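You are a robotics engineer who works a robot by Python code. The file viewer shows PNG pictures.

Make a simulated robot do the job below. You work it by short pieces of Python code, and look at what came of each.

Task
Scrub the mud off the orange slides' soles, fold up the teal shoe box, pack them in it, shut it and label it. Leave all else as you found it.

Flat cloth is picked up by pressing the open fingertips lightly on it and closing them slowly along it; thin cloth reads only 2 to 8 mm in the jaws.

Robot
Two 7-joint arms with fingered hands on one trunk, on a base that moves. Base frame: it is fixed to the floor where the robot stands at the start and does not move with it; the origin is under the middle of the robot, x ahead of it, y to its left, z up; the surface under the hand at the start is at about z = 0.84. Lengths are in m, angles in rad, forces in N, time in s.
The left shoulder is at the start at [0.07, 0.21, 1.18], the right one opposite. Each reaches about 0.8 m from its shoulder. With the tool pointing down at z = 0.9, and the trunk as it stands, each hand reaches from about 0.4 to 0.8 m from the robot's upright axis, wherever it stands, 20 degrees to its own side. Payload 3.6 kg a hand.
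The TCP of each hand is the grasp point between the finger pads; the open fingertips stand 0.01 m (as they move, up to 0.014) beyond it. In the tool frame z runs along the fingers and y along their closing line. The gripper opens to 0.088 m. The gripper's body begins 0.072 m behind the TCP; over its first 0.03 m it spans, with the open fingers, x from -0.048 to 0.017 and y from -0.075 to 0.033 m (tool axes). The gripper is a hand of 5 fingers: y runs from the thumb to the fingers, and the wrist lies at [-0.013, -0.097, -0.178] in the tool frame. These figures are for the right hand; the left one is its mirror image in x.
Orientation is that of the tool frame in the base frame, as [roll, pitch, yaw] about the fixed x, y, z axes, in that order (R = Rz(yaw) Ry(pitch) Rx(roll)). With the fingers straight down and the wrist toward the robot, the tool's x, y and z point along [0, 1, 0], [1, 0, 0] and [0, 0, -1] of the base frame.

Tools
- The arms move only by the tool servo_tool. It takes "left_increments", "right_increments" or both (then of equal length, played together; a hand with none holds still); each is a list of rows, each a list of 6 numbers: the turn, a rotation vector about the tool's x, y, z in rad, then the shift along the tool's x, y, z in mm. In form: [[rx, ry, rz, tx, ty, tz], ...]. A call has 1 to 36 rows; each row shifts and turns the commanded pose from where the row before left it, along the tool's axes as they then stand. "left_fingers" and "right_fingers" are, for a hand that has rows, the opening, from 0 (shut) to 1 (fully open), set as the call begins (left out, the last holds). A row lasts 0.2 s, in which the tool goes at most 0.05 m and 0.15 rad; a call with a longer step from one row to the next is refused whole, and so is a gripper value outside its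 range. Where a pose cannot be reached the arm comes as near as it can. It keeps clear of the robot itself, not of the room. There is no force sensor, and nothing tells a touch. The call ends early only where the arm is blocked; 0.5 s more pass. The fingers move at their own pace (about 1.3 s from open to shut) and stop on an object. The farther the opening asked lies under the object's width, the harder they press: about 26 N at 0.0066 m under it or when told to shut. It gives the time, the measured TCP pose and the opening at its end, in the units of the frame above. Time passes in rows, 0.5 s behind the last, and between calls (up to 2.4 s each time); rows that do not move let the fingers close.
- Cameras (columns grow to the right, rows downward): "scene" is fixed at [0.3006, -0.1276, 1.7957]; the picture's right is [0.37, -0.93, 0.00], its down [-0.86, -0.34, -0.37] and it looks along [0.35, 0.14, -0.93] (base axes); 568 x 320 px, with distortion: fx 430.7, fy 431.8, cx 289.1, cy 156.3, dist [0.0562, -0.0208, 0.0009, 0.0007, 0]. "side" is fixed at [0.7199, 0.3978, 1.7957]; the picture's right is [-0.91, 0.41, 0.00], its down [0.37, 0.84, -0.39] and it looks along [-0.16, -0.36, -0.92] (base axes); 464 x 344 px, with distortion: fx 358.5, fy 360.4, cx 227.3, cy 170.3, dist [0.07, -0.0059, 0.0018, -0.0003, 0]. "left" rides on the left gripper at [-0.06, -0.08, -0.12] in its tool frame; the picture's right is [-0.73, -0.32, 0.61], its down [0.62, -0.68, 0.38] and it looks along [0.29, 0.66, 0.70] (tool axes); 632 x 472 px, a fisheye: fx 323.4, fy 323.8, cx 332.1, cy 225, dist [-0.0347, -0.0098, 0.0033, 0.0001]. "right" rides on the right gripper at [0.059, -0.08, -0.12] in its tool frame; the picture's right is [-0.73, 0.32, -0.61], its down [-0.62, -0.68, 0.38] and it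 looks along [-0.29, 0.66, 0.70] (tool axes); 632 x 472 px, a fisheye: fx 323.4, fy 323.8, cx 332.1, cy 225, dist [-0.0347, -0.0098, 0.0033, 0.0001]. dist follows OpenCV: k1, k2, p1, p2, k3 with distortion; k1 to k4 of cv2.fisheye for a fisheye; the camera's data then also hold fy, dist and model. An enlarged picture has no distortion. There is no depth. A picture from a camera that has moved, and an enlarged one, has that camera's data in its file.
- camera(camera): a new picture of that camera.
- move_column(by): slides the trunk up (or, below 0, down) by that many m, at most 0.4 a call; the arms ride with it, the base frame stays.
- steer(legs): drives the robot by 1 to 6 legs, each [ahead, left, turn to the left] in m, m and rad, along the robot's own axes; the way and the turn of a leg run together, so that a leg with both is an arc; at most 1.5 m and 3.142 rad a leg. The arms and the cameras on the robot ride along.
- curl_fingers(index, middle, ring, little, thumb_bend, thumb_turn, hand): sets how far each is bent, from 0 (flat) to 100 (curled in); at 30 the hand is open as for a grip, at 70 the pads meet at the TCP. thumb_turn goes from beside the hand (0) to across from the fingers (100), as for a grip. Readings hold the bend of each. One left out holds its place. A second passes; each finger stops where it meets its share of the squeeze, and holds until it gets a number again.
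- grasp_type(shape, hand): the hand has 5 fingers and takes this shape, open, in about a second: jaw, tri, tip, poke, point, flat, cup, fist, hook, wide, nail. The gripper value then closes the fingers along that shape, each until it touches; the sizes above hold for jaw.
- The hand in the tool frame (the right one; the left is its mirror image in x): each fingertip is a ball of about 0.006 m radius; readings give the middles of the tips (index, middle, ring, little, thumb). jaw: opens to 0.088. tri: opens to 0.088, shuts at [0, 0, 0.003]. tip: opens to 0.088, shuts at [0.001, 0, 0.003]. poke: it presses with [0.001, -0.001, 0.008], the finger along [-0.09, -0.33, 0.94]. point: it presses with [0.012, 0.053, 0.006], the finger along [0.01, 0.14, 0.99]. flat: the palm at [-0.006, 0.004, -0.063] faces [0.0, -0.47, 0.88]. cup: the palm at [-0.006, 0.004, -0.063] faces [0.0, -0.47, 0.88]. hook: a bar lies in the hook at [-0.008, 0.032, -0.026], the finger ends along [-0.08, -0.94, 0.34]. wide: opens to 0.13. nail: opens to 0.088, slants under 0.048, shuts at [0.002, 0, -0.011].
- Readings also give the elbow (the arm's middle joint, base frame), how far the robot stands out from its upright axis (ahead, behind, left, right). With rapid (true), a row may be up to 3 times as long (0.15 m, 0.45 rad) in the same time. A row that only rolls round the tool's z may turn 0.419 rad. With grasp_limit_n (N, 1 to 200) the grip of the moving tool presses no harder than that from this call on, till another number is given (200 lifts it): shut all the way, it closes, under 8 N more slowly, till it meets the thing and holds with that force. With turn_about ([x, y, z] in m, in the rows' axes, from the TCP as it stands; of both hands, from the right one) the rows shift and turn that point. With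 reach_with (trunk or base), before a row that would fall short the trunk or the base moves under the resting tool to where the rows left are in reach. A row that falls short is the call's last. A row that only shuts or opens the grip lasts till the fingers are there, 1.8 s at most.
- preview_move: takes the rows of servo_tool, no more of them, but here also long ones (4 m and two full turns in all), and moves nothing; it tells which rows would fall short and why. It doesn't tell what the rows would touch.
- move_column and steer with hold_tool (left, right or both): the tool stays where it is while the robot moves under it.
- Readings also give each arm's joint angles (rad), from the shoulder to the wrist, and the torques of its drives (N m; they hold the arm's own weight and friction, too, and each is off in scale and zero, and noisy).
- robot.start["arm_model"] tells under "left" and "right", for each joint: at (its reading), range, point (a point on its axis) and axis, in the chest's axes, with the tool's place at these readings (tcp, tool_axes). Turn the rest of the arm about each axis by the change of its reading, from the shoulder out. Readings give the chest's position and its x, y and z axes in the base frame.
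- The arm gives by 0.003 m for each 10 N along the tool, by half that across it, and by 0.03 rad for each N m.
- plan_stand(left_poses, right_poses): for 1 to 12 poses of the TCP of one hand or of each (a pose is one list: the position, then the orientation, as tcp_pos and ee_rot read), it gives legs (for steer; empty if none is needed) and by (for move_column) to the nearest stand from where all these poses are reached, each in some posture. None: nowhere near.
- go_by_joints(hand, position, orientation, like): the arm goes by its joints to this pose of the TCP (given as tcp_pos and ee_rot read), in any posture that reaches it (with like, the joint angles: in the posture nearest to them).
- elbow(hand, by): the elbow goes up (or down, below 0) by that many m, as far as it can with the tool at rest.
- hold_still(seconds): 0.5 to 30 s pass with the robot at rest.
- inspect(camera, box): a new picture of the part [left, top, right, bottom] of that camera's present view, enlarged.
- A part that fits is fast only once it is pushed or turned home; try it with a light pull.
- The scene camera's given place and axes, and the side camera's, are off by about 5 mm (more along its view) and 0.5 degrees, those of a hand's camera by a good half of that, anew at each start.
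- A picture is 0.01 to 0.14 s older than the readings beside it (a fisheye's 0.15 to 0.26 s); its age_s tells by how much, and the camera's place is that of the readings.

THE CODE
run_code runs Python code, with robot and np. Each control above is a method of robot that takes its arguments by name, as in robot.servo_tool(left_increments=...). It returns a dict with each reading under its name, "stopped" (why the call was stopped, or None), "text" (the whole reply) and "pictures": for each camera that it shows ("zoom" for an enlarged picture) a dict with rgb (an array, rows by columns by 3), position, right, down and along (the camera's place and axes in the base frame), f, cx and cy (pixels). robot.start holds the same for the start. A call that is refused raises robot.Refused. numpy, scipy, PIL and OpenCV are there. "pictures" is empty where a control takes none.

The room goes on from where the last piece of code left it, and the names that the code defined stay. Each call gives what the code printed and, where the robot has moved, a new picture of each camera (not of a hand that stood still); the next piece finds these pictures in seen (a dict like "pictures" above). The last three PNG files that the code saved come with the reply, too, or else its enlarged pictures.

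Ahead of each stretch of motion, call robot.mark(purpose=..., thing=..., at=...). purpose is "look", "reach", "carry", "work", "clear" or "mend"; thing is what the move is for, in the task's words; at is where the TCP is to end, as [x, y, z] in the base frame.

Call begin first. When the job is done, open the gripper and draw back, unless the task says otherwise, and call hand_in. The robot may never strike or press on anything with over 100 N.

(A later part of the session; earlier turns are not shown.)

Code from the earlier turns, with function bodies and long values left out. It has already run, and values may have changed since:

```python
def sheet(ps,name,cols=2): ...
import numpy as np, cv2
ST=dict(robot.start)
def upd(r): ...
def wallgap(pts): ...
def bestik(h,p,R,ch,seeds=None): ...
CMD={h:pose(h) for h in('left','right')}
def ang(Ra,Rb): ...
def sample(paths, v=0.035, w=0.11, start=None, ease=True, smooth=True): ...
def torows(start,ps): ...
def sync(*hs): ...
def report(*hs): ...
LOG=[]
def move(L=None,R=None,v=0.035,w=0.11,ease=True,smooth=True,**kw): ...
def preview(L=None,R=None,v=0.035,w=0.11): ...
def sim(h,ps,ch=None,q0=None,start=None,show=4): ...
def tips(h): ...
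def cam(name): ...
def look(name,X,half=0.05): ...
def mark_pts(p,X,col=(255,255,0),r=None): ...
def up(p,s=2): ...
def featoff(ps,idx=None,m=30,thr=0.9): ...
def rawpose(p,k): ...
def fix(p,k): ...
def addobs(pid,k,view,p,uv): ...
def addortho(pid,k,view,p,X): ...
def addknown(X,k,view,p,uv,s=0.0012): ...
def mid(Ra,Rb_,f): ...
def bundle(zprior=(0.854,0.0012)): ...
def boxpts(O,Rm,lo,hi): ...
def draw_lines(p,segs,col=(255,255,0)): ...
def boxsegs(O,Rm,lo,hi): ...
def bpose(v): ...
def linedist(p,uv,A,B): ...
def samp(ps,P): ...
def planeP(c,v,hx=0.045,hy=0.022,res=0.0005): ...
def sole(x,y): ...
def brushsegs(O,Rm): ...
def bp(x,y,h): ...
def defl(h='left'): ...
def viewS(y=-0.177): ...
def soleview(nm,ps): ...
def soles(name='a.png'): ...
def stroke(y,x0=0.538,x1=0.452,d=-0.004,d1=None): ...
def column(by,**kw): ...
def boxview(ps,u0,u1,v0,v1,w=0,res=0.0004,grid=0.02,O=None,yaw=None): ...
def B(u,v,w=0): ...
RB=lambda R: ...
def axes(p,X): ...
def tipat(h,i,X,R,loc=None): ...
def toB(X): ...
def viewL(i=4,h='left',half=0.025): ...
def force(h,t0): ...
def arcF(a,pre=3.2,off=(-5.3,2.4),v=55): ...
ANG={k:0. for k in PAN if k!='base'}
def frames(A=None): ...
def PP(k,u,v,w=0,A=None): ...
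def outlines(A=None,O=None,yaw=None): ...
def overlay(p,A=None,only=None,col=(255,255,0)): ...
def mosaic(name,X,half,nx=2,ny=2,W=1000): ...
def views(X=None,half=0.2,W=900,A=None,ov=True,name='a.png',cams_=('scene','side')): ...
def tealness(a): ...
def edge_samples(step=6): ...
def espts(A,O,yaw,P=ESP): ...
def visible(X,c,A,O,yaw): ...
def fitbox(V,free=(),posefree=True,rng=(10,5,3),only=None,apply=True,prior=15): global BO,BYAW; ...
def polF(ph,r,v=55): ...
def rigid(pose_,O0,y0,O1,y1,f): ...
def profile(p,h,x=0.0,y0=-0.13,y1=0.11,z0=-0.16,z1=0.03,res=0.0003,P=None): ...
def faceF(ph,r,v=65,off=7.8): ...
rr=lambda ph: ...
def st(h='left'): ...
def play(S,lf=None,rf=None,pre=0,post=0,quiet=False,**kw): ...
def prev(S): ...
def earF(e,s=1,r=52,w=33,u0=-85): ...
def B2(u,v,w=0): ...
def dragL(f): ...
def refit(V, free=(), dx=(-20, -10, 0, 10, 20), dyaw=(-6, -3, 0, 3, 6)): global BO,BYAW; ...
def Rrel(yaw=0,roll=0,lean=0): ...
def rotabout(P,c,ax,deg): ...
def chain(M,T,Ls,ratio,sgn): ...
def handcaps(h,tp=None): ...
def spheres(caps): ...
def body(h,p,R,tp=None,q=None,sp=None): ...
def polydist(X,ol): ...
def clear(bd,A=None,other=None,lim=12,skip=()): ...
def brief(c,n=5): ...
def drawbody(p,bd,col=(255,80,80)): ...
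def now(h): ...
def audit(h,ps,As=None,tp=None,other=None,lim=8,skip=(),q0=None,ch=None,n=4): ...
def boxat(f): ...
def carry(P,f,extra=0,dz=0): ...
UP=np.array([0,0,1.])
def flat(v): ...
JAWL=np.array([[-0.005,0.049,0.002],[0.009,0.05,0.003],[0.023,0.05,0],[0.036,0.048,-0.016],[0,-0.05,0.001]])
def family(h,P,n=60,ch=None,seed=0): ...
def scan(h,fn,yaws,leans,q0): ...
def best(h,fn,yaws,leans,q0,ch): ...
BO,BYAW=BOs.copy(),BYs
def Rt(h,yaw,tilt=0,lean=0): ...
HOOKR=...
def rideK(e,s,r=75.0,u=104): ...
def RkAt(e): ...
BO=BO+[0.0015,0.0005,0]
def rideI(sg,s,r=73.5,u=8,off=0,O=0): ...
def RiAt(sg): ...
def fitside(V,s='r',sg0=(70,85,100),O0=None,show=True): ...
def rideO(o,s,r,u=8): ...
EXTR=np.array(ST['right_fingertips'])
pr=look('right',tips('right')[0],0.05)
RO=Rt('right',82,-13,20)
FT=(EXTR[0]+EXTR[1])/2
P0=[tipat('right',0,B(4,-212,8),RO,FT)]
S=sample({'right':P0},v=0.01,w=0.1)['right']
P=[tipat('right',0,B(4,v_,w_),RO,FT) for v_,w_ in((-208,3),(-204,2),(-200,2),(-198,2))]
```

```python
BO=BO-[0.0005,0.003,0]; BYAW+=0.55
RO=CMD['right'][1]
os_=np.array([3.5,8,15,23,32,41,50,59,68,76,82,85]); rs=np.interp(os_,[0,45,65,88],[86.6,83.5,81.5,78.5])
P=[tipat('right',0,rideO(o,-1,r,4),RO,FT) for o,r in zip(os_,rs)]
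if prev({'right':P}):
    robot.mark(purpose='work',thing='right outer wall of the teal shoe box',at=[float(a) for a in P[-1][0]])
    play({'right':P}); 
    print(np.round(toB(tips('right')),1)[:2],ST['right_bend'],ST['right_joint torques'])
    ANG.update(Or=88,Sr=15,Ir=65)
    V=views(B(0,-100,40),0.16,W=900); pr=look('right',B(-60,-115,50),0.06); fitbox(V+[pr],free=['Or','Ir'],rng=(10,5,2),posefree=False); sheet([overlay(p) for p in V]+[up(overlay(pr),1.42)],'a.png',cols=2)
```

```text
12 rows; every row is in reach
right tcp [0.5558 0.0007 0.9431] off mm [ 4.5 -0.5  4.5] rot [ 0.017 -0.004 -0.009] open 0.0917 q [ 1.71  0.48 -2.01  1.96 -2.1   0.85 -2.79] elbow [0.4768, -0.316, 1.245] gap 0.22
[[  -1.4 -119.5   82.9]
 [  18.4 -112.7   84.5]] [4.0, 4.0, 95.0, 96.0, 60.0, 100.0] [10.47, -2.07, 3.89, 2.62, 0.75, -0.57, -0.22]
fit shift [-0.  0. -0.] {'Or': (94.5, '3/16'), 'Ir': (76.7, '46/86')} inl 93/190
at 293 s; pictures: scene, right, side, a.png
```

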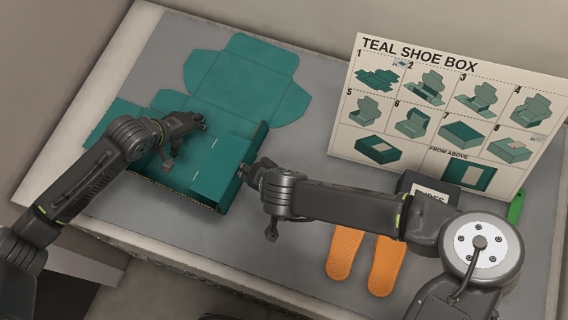

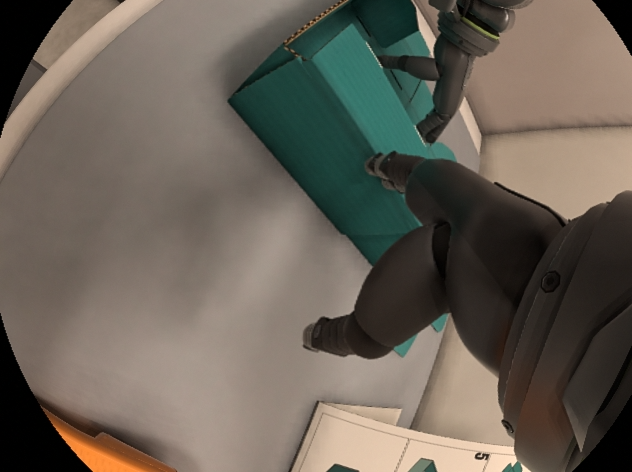

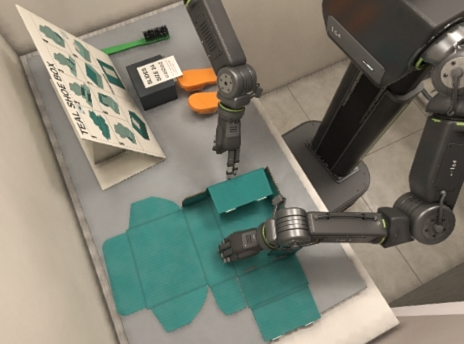

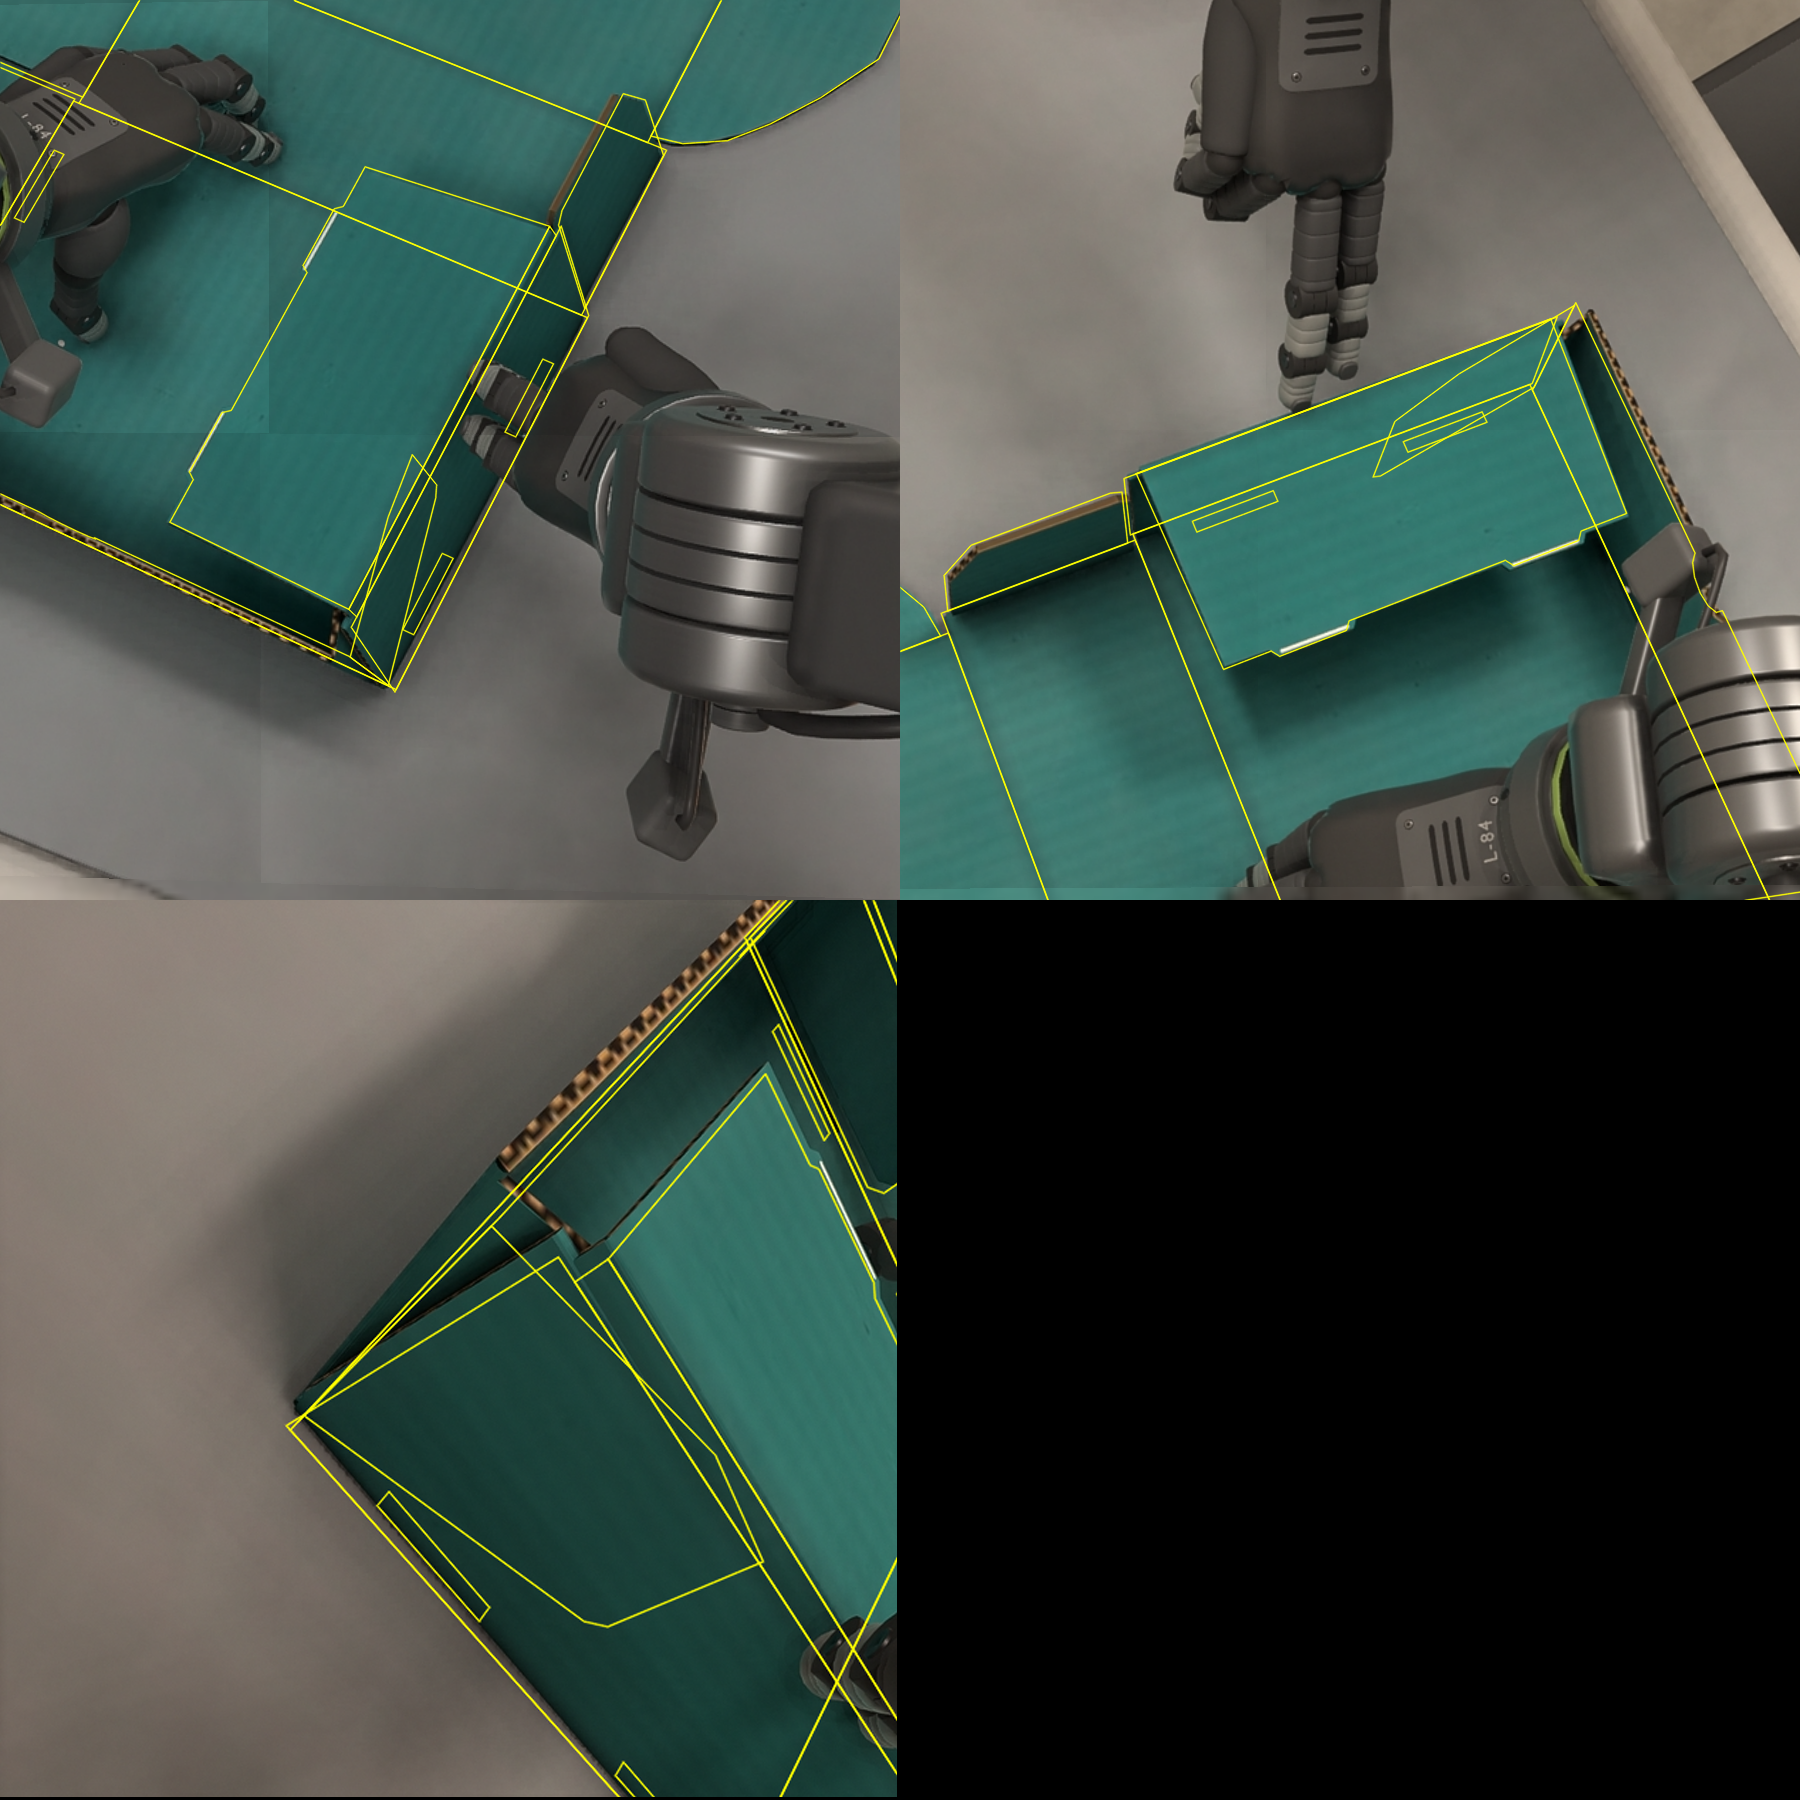

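```python
os_=np.array([76,66,56,47,39]); rs=[82,84,86,89,95]
P=[tipat('right',0,rideO(o,-1,r,4),RO,FT) for o,r in zip(os_,rs)]+[tipat('right',0,B(4,-205,72),RO,FT),tipat('right',0,B(4,-207,95),RO,FT)]
robot.mark(purpose='clear',thing='right side wall of the teal shoe box',at=[float(a) for a in P[-1][0]])
play({'right':P})
ANG.update(Or=47,Sr=13,Ir=63)
V=views(B(0,-100,40),0.2,W=900); pr=look('right',B(-40,-150,60),0.07); fitbox(V+[pr],free=['Or','Ir','F','fer'],rng=(10,5,2)); sheet([overlay(p) for p in V]+[up(overlay(pr),1.42)],'a.png',cols=2)
```

```text
right tcp [ 0.5489 -0.0856  0.958 ] off mm [1.1 0.3 1.7] rot [0.    0.002 0.003] open 0.0922 q [ 1.84  0.76 -2.11  2.14 -2.04  0.8  -2.94] elbow [0.4403, -0.3964, 1.2614] gap 0.18
fit shift [ 0.75  3.47 -0.87] {'Or': (47.6, '33/34'), 'Ir': (78.3, '97/103'), 'F': (81.7, '15/15'), 'fer': (102.4, '28/40')} inl 368/428
at 300 s; pictures: scene, right, side, a.png
```

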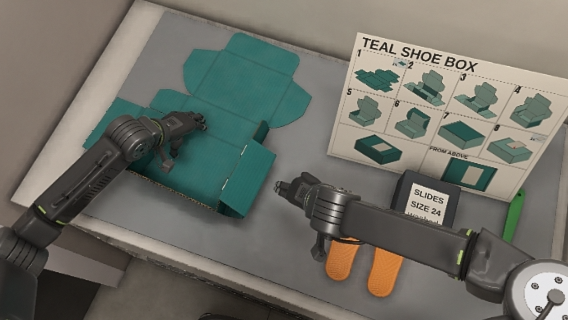

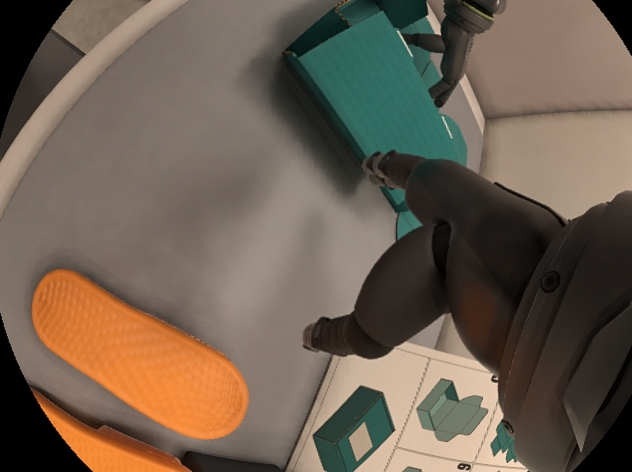

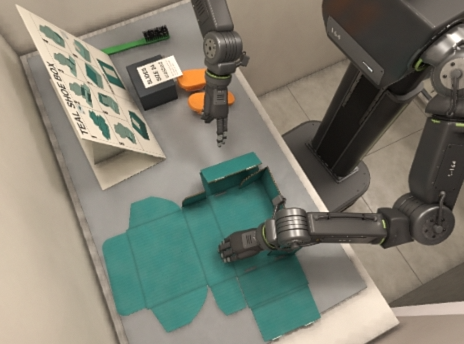

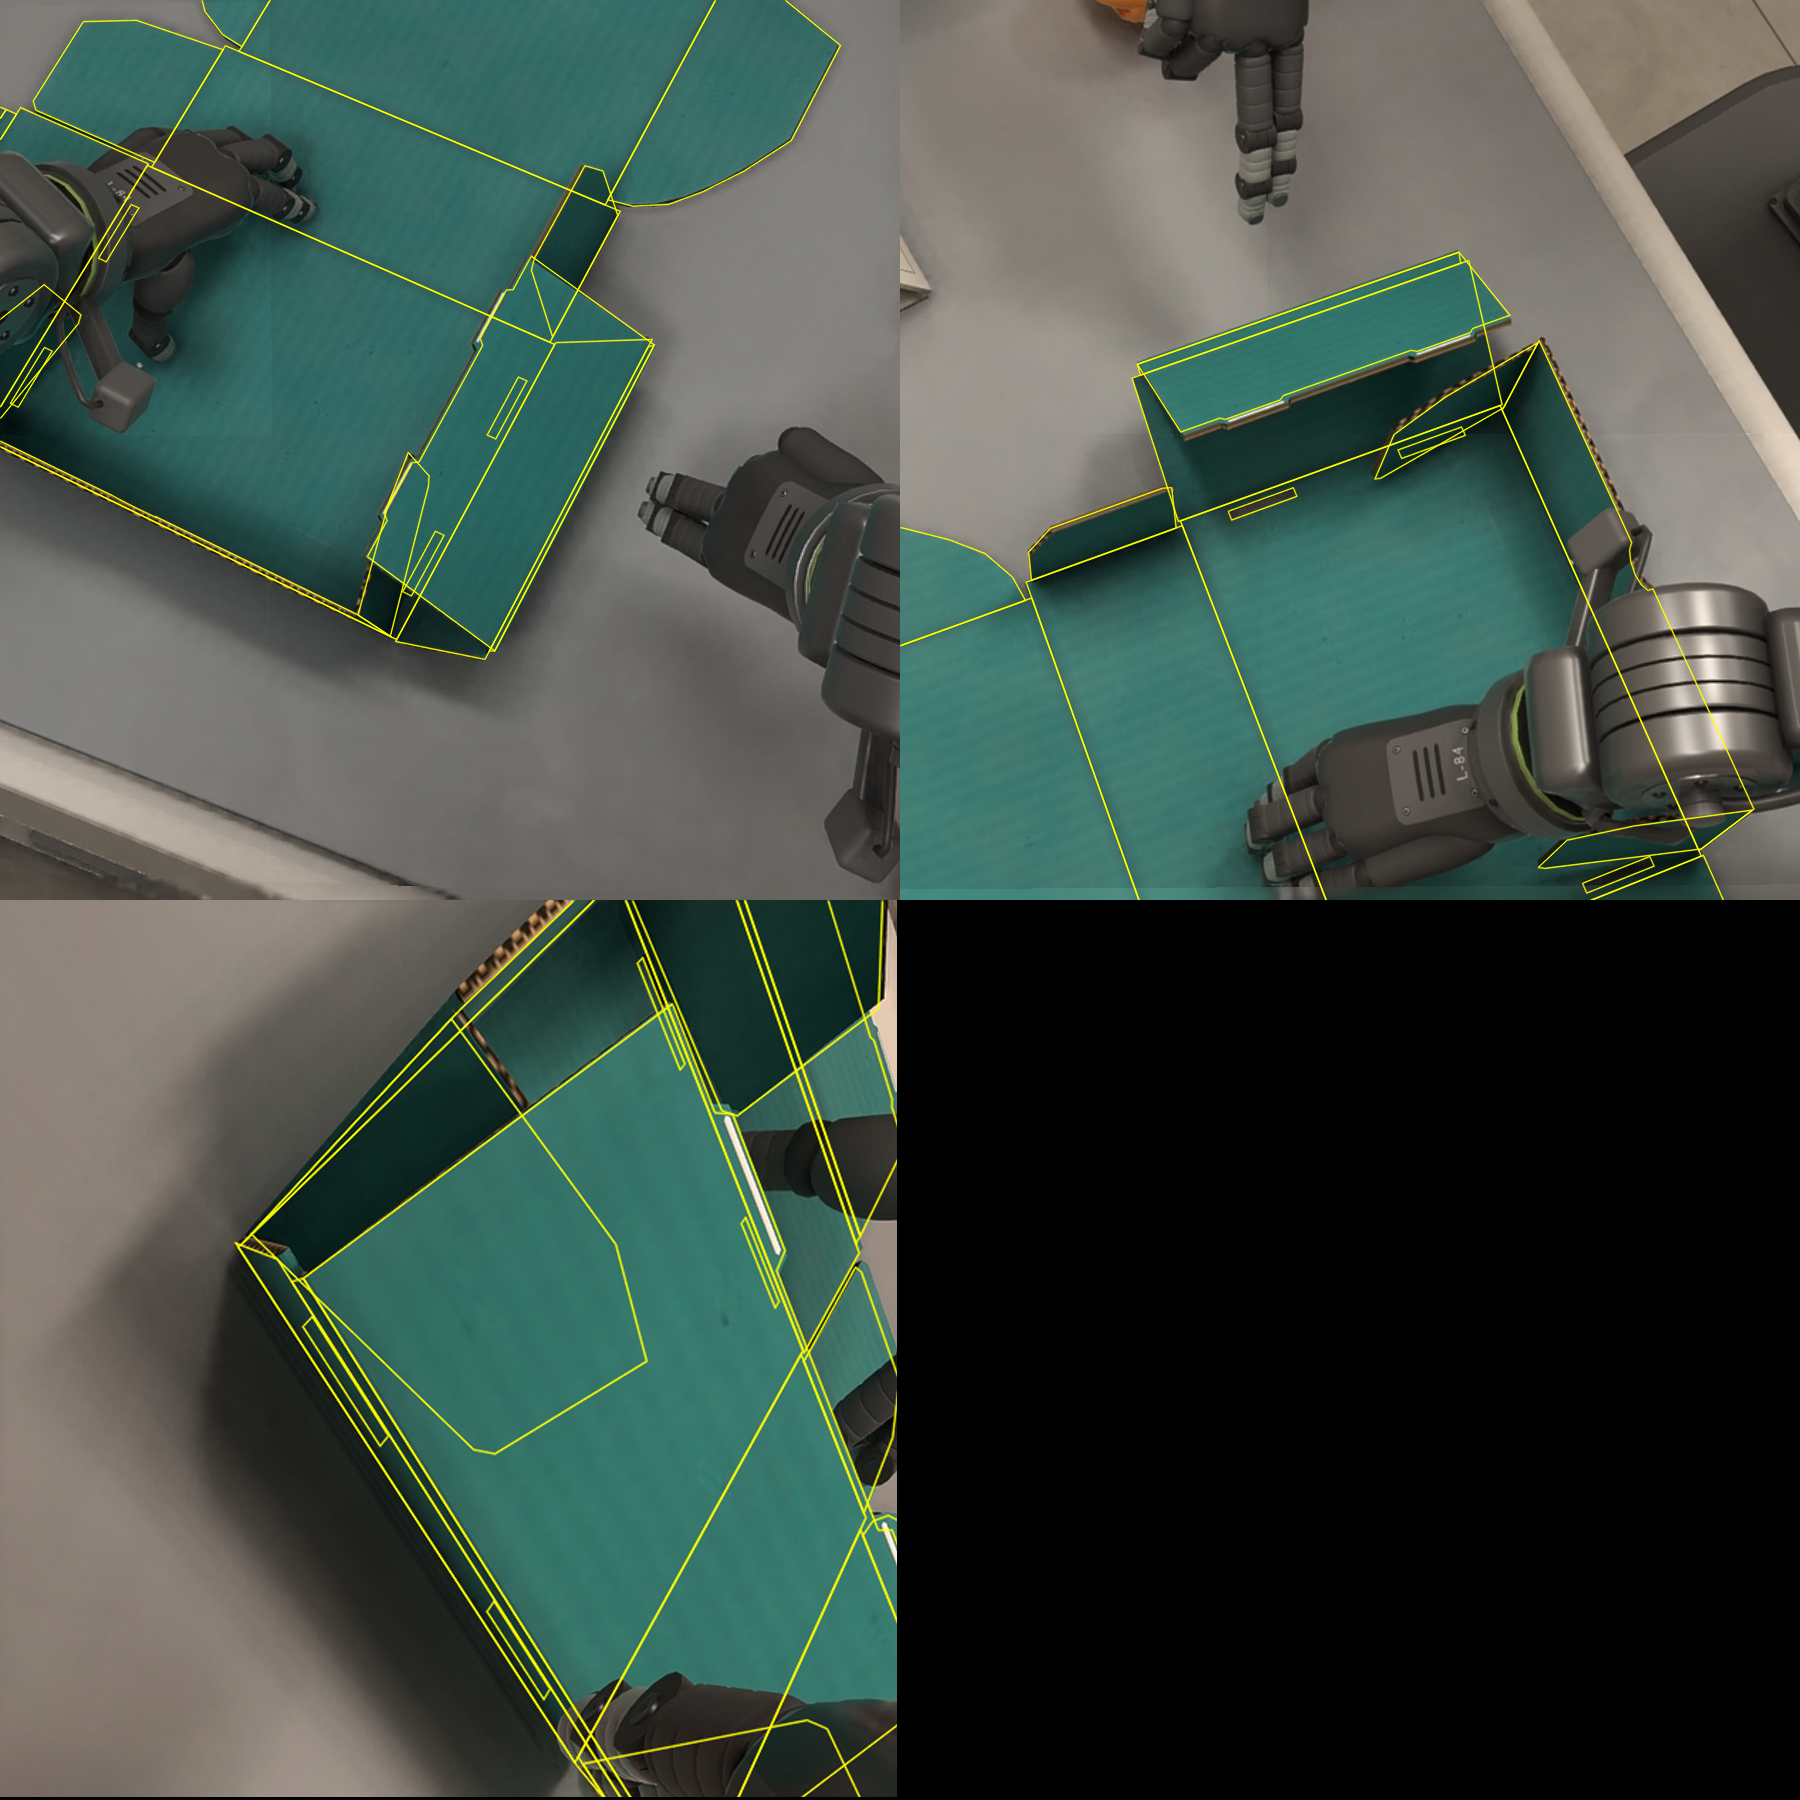

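```python
HOOKL=HOOKR*[-1,1,1]; ql=np.array(ST['left_joint angles']); print(ST['chest position'])
for yw,tl,ln in((-45,-6,8),(-50,-7,12),(-55,-7,12),(-40,-5,5)):
    print('--',yw,tl,ln); audit('left',[tipat('left',4,rideK(e,1),Rt('left',yw,tl+e/16,ln),HOOKL[4]) for e in(3,80,160)],[dict(kel=e) for e in(0,80,165)],tp=HOOKL,skip=[('thumb3','kel')],lim=25)
Lend=body('left',*tipat('left',4,rideK(160,1),Rt('left',-45,3,8),HOOKL[4]),tp=HOOKL)
TRI8=np.array([[0.007,0.041,0.003],[-0.007,0.042,0.004],[-0.021,-0.006,-0.045],[-0.031,-0.007,-0.052],[0,-0.042,0.002]])
for nm,tp,tl in(('ext',EXTR,-7.6),('tri',TRI8,0)):
  for c_,yw,ln in(((15,-30),60,10),((15,-25),45,10),((20,-15),50,5)):
    Rh=Rt('right',yw,tl,ln); mid_=(tp[4]+(tp[0]+tp[1])/2)/2; P=[tipat('right',0,B(*c_,6),Rh,mid_)]*2
    print(nm,c_,yw,ln); audit('right',P,[{},dict(K=86)],tp=tp,other=Lend,skip=['mat','base'],lim=25)
```

```text
[0.0782, -0.0455, 1.2119]
-- -45 -6 8
0 [122. 170. -11.] e0.003 m0.16 [ 1.3 -1.1 -1.5] thumb3/mat:-1.9 thumb2/mat:3.6 thumb2/kel:6 index1/kel:6.4
1 [123. 107.  61.] e0.000 m0.31 [ 1.4 -1.1 -0.9] thumb2/kel:1.6 ring2/kel:14.4 ring3/kel:14.9 middle2/kel:16.1
2 [123.  23.  15.] e0.000 m0.51 [ 1.3 -0.9 -0.7] thumb2/kel:1.6 thumb3/K:17.9 middle2/kel:18.6 middle3/kel:19.1
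-- -50 -7 12
0 [121. 169. -11.] e0.000 m0.35 [ 1.4 -1.1 -1.4] thumb3/mat:-1.9 thumb2/mat:3.8 index1/kel:4.8 index2/kel:5.4
1 [122. 106.  61.] e0.000 m0.33 [ 1.4 -1.1 -1. ] thumb2/kel:2.3 ring2/kel:16.5 ring3/kel:17 thumb1/kel:18
2 [122.  22.  15.] e0.000 m0.53 [ 1.3 -0.9 -0.8] thumb2/kel:2 thumb3/K:17.9 thumb3/mat:19.9 middle2/kel:20.4
-- -55 -7 12
0 [119. 167. -11.] e0.000 m0.17 [ 1.4 -1.1 -1.6] thumb3/mat:-1.9 thumb2/mat:3.8 index1/kel:4.8 index2/kel:5.4
1 [120. 105.  61.] e0.000 m0.30 [ 1.5 -1.1 -1.1] thumb2/kel:3.1 ring2/kel:17.6 ring3/kel:18.1 thumb1/kel:18.1
2 [121.  20.  15.] e0.000 m0.49 [ 1.4 -0.9 -1. ] thumb2/kel:2.3 thumb3/K:17.9 thumb3/mat:19.9 thumb2/K:20.8
-- -40 -5 5
0 [123. 171. -11.] e0.006 m0.12 [ 1.3 -1.1 -1.4] thumb3/mat:-1.9 thumb2/mat:3.3 thumb2/kel:5.3 index2/kel:7.2
1 [124. 108.  61.] e0.087 m0.00 [ 1.3 -1.1 -1.4] thumb2/kel:0.8 ring2/kel:13.1 ring3/kel:13.6 middle2/kel:13.8
2 [124.  24.  15.] e0.144 m0.00 [ 1.4 -1.  -1.5] thumb2/kel:1.2 middle2/kel:17.1 middle3/kel:17.6 thumb3/K:17.9
ext (15, -30) 60 10
0 [ -0. -50.   4.] e0.000 m0.40 [-2.2  0.9 -2.4] flange/Ir:3.2 thumb2/fer:8.1 thumb3/fer:9.1 thumb1/fer:13.2
1 [ -0. -50.   4.] e0.000 m0.38 [-2.1  0.9 -2.4] flange/Ir:3.2 thumb2/fer:8.1 thumb3/fer:9.1 thumb1/fer:13.2
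ext (15, -25) 45 10
0 [ -5. -41.   4.] e0.000 m0.32 [-2.2  1.1 -2.1] middle3/K:16.4 flange/Ir:18.2 thumb2/fer:24.2 thumb3/fer:24.5
1 [ -5. -41.   4.] e0.000 m0.31 [-2.2  1.  -2.1] middle3/K:17.4 flange/Ir:18.2 thumb2/fer:24.2 thumb3/fer:24.5
ext (20, -15) 50 5
0 [  1. -32.   4.] e0.000 m0.35 [-2.2  0.9 -2.3] middle3/K:14.2 flange/Ir:17.7 palm/OTHER:cam:23.1
1 [  1. -32.   4.] e0.000 m0.34 [-2.1  0.9 -2.2] middle3/K:15.3 flange/Ir:17.7 palm/OTHER:cam:23.1 middle2/K:23.3
tri (15, -30) 60 10
0 [ 14. -29.   8.] e0.000 m0.40 [-2.3  0.8 -2.3] flange/Ir:8.1 palm/OTHER:cam:21.6 wrist/Ir:22.9 thumb3/fer:23.1
1 [ 14. -29.   8.] e0.000 m0.38 [-2.3  0.8 -2.3] flange/Ir:8.1 palm/OTHER:cam:21.6 wrist/Ir:22.9 thumb3/fer:23.1
tri (15, -25) 45 10
0 [ 14. -24.   8.] e0.000 m0.32 [-2.4  1.  -2. ] palm/OTHER:cam:16.4 flange/Ir:21.6 middle3/K:23.7
1 [ 14. -24.   8.] e0.000 m0.30 [-2.3  0.9 -2. ] palm/OTHER:cam:16.4 flange/Ir:21.6 middle2/K:23.8 middle3/K:24.3
tri (20, -15) 50 5
0 [ 19. -14.   8.] e0.000 m0.35 [-2.3  0.9 -2.2] palm/OTHER:cam:13 middle3/K:20.9 flange/Ir:22.2 middle1/OTHER:cam:24.4
1 [ 19. -14.   8.] e0.000 m0.33 [-2.3  0.8 -2.1] palm/OTHER:cam:13 middle2/K:20.5 middle3/K:21 palm/D:21.8
at 300 s; pictures: none, as the robot has not moved
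```

```python
HM=(EXTR[4]+EXTR[1])/2; RHR=Rt('right',47,-5.5,7); print((RB(np.eye(3)).T@RHR@(EXTR-EXTR[1]).T).T.round(4)*1000)
RKL=Rt('left',-50,-6,10)
pL,RL=CMD['left']
Lw=[(pL+UP*0.035,RL),(B(75,100,55),mid(RL,RKL,0.4)),tipat('left',4,B(98,190,72),mid(RL,RKL,0.9),HOOKL[4]),tipat('left',4,B(102,198,72),RKL,HOOKL[4])]
Rw=[tipat('right',1,B(8,-175,140),mid(RO,RHR,0.15),EXTR[1]),tipat('right',1,B(20,-85,140),mid(RO,RHR,0.5),EXTR[1]),tipat('right',0,B(18,-22,120),RHR,HM),tipat('right',0,B(18,-20,64),RHR,HM)]
S=sample({'left':Lw,'right':Rw},v=0.038,w=0.12)
for i,(a,b) in enumerate(zip(S['left'],S['right'])):
    bl=body('left',*a,tp=JAWL); print(i,brief(clear(bl,lim=8),3),'|',brief(clear(body('right',*b,tp=EXTR),other=bl,lim=12),3))
if prev(S):
    robot.mark(purpose='reach',thing='left back ear of the teal shoe box',at=[float(a) for a in Lw[-1][0]]); play(S)
    upd(robot.grasp_type(shape='nail',hand='left')); column(-0.045)
    print(np.round(toB(tips('left')),1),np.round(toB(tips('right')),1))
```

```text
[[-15.3  12.4   4.7]
 [  0.    0.    0. ]
 [-49.6 -63.4  47.2]
 [-43.4 -70.3  55.1]
 [-73.8 -77.   -0.1]]
0 middle3/K:6.1 index3/K:7.1 thumb3/base:7.6 | 
1  | 
2  | 
3  | 
4  | 
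5  | 
6  | 
7  | 
8  | 
9  | 
10 rows; every row is in reach
left tcp [0.6915 0.3764 0.9126] off mm [ 0.1  0.5 -0.4] rot [ 0.005  0.002 -0.   ] open 0.086 q [ 1.09  0.53 -0.67  0.71  1.25 -1.26 -1.23] elbow [0.3438, 0.3503, 1.1058] gap 0.06
right tcp [0.5567 0.1708 0.9179] off mm [1.1 2.  1.1] rot [-0.003 -0.003  0.004] open 0.0924 q [ 1.52 -0.02 -1.85  1.44 -2.14  1.05 -2.11] elbow [0.4756, -0.1641, 1.1897] gap 0.20
left tcp [0.6925 0.376  0.8688] off mm [1.1 0.1 0.8] rot [0.006 0.    0.003] open 0.0781 q [ 1.09  0.52 -0.67  0.7   1.25 -1.26 -1.24] elbow [0.3439, 0.349, 1.0632] gap 0.06
right tcp [0.5561 0.1693 0.876 ] off mm [0.5 0.5 4.2] rot [-0.004 -0.002  0.002] open 0.0924 q [ 1.51 -0.02 -1.85  1.44 -2.15  1.06 -2.11] elbow [0.4763, -0.1596, 1.1442] gap 0.15
[[148.5 146.2   5.8]
 [120.7 180.6  55.4]
 [128.6 189.4  63.5]
 [135.4 195.4  71.5]
 [ 87.4 219.2  19. ]] [[ 38.9  33.8  28.3]
 [ 49.9  28.5  22.5]
 [  5.1 -43.7  70. ]
 [ 11.3 -50.5  78. ]
 [-18.9 -57.5  22.6]]
at 307 s; pictures: scene, right, left, side
```

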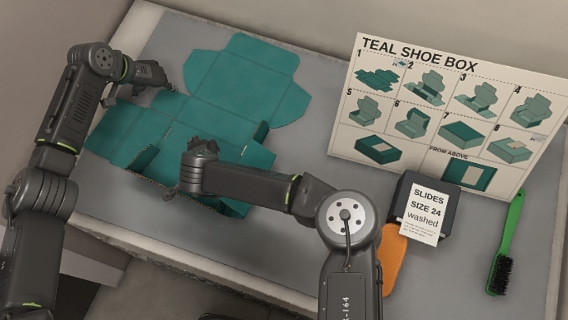

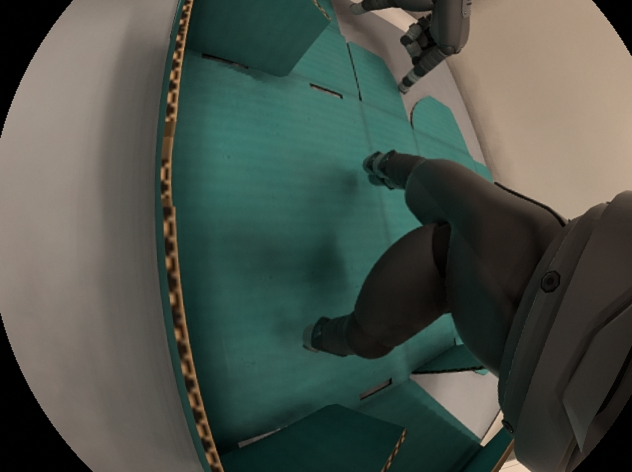

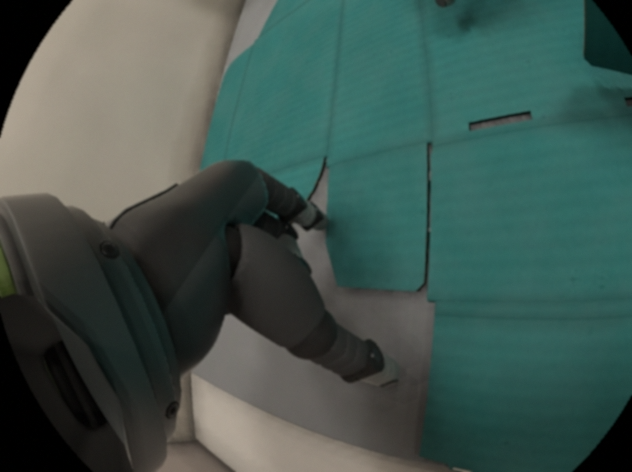

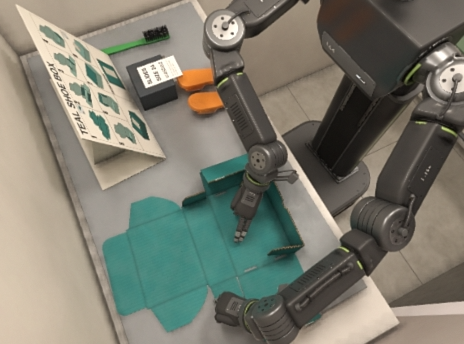

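```python
import os
os.chdir('/workdir/runs/start0')
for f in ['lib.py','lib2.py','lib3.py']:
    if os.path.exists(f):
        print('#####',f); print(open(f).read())
print(sorted(os.listdir('.'))[:80])
```

```text
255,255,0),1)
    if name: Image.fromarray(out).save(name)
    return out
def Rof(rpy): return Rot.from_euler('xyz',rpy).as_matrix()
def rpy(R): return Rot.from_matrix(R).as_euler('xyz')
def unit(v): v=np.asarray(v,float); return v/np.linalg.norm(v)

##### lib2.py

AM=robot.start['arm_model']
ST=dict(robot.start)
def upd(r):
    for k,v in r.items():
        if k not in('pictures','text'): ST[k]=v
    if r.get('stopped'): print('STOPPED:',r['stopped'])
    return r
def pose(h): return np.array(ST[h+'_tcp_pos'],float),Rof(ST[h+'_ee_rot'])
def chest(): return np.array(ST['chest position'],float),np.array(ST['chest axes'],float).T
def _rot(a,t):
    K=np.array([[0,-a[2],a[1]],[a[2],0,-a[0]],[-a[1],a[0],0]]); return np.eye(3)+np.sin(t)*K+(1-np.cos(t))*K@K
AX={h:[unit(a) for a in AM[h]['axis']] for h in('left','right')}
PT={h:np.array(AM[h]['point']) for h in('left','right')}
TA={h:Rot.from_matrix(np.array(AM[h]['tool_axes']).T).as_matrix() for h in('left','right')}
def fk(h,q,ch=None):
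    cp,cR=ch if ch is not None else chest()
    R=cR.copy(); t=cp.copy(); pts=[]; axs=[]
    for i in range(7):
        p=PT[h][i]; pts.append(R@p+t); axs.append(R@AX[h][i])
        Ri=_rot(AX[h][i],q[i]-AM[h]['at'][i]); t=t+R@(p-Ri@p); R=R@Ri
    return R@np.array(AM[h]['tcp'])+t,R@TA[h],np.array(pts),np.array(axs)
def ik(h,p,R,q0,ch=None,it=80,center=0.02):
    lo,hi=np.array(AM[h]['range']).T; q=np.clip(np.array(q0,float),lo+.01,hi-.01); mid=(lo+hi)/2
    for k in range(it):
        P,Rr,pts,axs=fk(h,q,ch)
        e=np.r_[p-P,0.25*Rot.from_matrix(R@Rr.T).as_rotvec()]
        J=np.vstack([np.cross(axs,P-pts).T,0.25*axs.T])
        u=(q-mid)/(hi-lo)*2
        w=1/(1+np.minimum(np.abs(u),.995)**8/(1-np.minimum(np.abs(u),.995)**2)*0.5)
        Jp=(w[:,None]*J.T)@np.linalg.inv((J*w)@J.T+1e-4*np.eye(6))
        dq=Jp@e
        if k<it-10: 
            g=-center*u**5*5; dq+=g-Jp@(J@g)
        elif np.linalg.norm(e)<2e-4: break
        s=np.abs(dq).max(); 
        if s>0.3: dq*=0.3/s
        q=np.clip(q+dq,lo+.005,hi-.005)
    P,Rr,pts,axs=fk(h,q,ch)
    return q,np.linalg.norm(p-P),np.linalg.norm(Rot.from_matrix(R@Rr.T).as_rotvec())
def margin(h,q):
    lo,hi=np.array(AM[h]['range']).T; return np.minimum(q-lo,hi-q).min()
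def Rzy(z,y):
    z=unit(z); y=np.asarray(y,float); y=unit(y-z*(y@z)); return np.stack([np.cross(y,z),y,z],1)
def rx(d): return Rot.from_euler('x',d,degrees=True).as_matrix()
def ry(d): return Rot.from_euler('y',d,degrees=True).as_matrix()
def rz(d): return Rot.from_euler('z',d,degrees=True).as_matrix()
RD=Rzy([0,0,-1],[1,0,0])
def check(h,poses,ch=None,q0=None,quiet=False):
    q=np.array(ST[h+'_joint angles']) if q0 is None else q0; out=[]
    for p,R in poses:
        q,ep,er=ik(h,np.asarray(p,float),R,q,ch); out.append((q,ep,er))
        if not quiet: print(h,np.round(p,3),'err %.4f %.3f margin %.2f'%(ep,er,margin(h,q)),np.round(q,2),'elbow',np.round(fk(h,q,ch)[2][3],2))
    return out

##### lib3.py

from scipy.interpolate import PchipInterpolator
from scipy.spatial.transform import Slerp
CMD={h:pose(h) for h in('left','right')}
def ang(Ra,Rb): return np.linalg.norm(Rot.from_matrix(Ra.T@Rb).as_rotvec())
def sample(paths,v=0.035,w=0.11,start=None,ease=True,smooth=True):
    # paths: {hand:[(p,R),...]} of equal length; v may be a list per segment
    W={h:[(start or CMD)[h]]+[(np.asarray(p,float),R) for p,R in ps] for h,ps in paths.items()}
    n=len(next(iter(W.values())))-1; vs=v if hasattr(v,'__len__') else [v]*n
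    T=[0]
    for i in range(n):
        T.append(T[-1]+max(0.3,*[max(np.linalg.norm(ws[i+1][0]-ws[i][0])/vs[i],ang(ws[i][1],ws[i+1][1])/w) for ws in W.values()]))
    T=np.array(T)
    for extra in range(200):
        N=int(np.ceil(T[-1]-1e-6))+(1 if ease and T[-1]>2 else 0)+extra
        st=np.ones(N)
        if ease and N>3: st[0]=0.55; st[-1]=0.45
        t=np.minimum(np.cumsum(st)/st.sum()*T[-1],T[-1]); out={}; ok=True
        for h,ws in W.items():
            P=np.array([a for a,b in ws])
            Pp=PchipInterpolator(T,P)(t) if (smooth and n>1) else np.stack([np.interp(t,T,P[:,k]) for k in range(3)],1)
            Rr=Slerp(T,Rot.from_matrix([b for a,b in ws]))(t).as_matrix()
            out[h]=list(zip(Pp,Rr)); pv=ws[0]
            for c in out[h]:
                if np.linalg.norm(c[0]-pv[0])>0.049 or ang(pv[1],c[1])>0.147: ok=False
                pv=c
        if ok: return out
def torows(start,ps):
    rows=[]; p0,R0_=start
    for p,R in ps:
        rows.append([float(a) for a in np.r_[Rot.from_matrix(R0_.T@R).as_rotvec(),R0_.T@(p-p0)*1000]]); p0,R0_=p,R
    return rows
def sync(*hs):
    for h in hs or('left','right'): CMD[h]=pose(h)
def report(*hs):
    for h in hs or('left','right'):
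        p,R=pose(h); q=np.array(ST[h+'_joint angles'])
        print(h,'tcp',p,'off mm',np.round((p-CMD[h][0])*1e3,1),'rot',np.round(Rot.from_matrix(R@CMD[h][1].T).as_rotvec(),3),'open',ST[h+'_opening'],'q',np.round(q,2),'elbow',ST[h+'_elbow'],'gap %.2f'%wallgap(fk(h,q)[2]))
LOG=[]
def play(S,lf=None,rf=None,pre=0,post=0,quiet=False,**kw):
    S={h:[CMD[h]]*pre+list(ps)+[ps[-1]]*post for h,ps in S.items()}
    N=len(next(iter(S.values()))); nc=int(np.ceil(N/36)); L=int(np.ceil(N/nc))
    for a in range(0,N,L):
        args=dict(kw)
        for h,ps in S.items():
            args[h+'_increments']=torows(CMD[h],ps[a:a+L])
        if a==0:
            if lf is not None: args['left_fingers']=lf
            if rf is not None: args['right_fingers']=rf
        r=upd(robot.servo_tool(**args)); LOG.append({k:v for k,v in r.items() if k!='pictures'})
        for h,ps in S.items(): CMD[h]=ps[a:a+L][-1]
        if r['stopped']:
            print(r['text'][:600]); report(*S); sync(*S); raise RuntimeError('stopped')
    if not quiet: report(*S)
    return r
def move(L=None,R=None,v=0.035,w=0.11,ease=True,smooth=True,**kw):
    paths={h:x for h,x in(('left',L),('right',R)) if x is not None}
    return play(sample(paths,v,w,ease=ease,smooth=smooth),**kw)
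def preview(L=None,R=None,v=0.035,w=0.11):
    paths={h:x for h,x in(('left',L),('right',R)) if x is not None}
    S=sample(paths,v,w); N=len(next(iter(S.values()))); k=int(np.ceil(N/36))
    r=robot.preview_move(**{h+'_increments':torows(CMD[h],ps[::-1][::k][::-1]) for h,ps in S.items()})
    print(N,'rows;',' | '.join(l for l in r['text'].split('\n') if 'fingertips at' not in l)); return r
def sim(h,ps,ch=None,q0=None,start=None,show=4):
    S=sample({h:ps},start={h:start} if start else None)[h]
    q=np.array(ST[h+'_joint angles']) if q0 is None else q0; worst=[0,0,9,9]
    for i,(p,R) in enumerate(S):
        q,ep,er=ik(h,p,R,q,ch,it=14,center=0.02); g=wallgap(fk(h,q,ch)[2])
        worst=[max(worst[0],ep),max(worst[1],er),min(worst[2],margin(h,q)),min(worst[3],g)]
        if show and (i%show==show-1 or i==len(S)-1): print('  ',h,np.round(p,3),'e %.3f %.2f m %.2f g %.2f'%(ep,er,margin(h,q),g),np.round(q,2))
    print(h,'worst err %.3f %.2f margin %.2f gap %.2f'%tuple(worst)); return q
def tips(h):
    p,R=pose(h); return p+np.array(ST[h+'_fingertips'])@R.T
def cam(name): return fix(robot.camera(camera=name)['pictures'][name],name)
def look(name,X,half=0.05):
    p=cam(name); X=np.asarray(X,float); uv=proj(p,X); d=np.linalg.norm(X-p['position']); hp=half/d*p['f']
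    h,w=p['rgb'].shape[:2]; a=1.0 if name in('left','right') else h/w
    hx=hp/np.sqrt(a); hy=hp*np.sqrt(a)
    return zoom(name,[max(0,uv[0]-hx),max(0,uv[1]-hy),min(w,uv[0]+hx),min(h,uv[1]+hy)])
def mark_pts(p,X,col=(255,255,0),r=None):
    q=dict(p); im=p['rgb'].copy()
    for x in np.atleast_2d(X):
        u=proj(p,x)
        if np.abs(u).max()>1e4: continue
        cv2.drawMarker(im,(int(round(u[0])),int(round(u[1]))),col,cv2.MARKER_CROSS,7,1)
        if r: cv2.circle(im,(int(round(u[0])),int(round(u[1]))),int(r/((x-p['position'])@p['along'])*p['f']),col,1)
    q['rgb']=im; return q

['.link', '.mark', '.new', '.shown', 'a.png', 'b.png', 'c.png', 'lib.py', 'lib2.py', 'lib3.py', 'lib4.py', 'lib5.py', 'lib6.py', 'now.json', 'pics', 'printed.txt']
at 307 s; pictures: none, as the robot has not moved
```

```python
V=views(B(30,0,30),0.3,W=900)
sheet([cam('left'),cam('right')],'b.png')
report()
print(np.round(toB(tips('left')),1)); print(np.round(toB(tips('right')),1))
```

```text
left tcp [0.6925 0.376  0.8688] off mm [1.1 0.1 0.8] rot [0.006 0.    0.003] open 0.0781 q [ 1.09  0.52 -0.67  0.7   1.25 -1.26 -1.24] elbow [0.3439, 0.349, 1.0632] gap 0.06
right tcp [0.5561 0.1693 0.876 ] off mm [0.5 0.5 4.2] rot [-0.004 -0.002  0.002] open 0.0924 q [ 1.51 -0.02 -1.85  1.44 -2.15  1.06 -2.11] elbow [0.4763, -0.1596, 1.1442] gap 0.15
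[[148.5 146.2   5.8]
 [120.7 180.6  55.4]
 [128.6 189.4  63.5]
 [135.4 195.4  71.5]
 [ 87.4 219.2  19. ]]
[[ 38.9  33.8  28.3]
 [ 49.9  28.5  22.5]
 [  5.1 -43.7  70. ]
 [ 11.3 -50.5  78. ]
 [-18.9 -57.5  22.6]]
at 313 s; pictures: a.png, b.png
```

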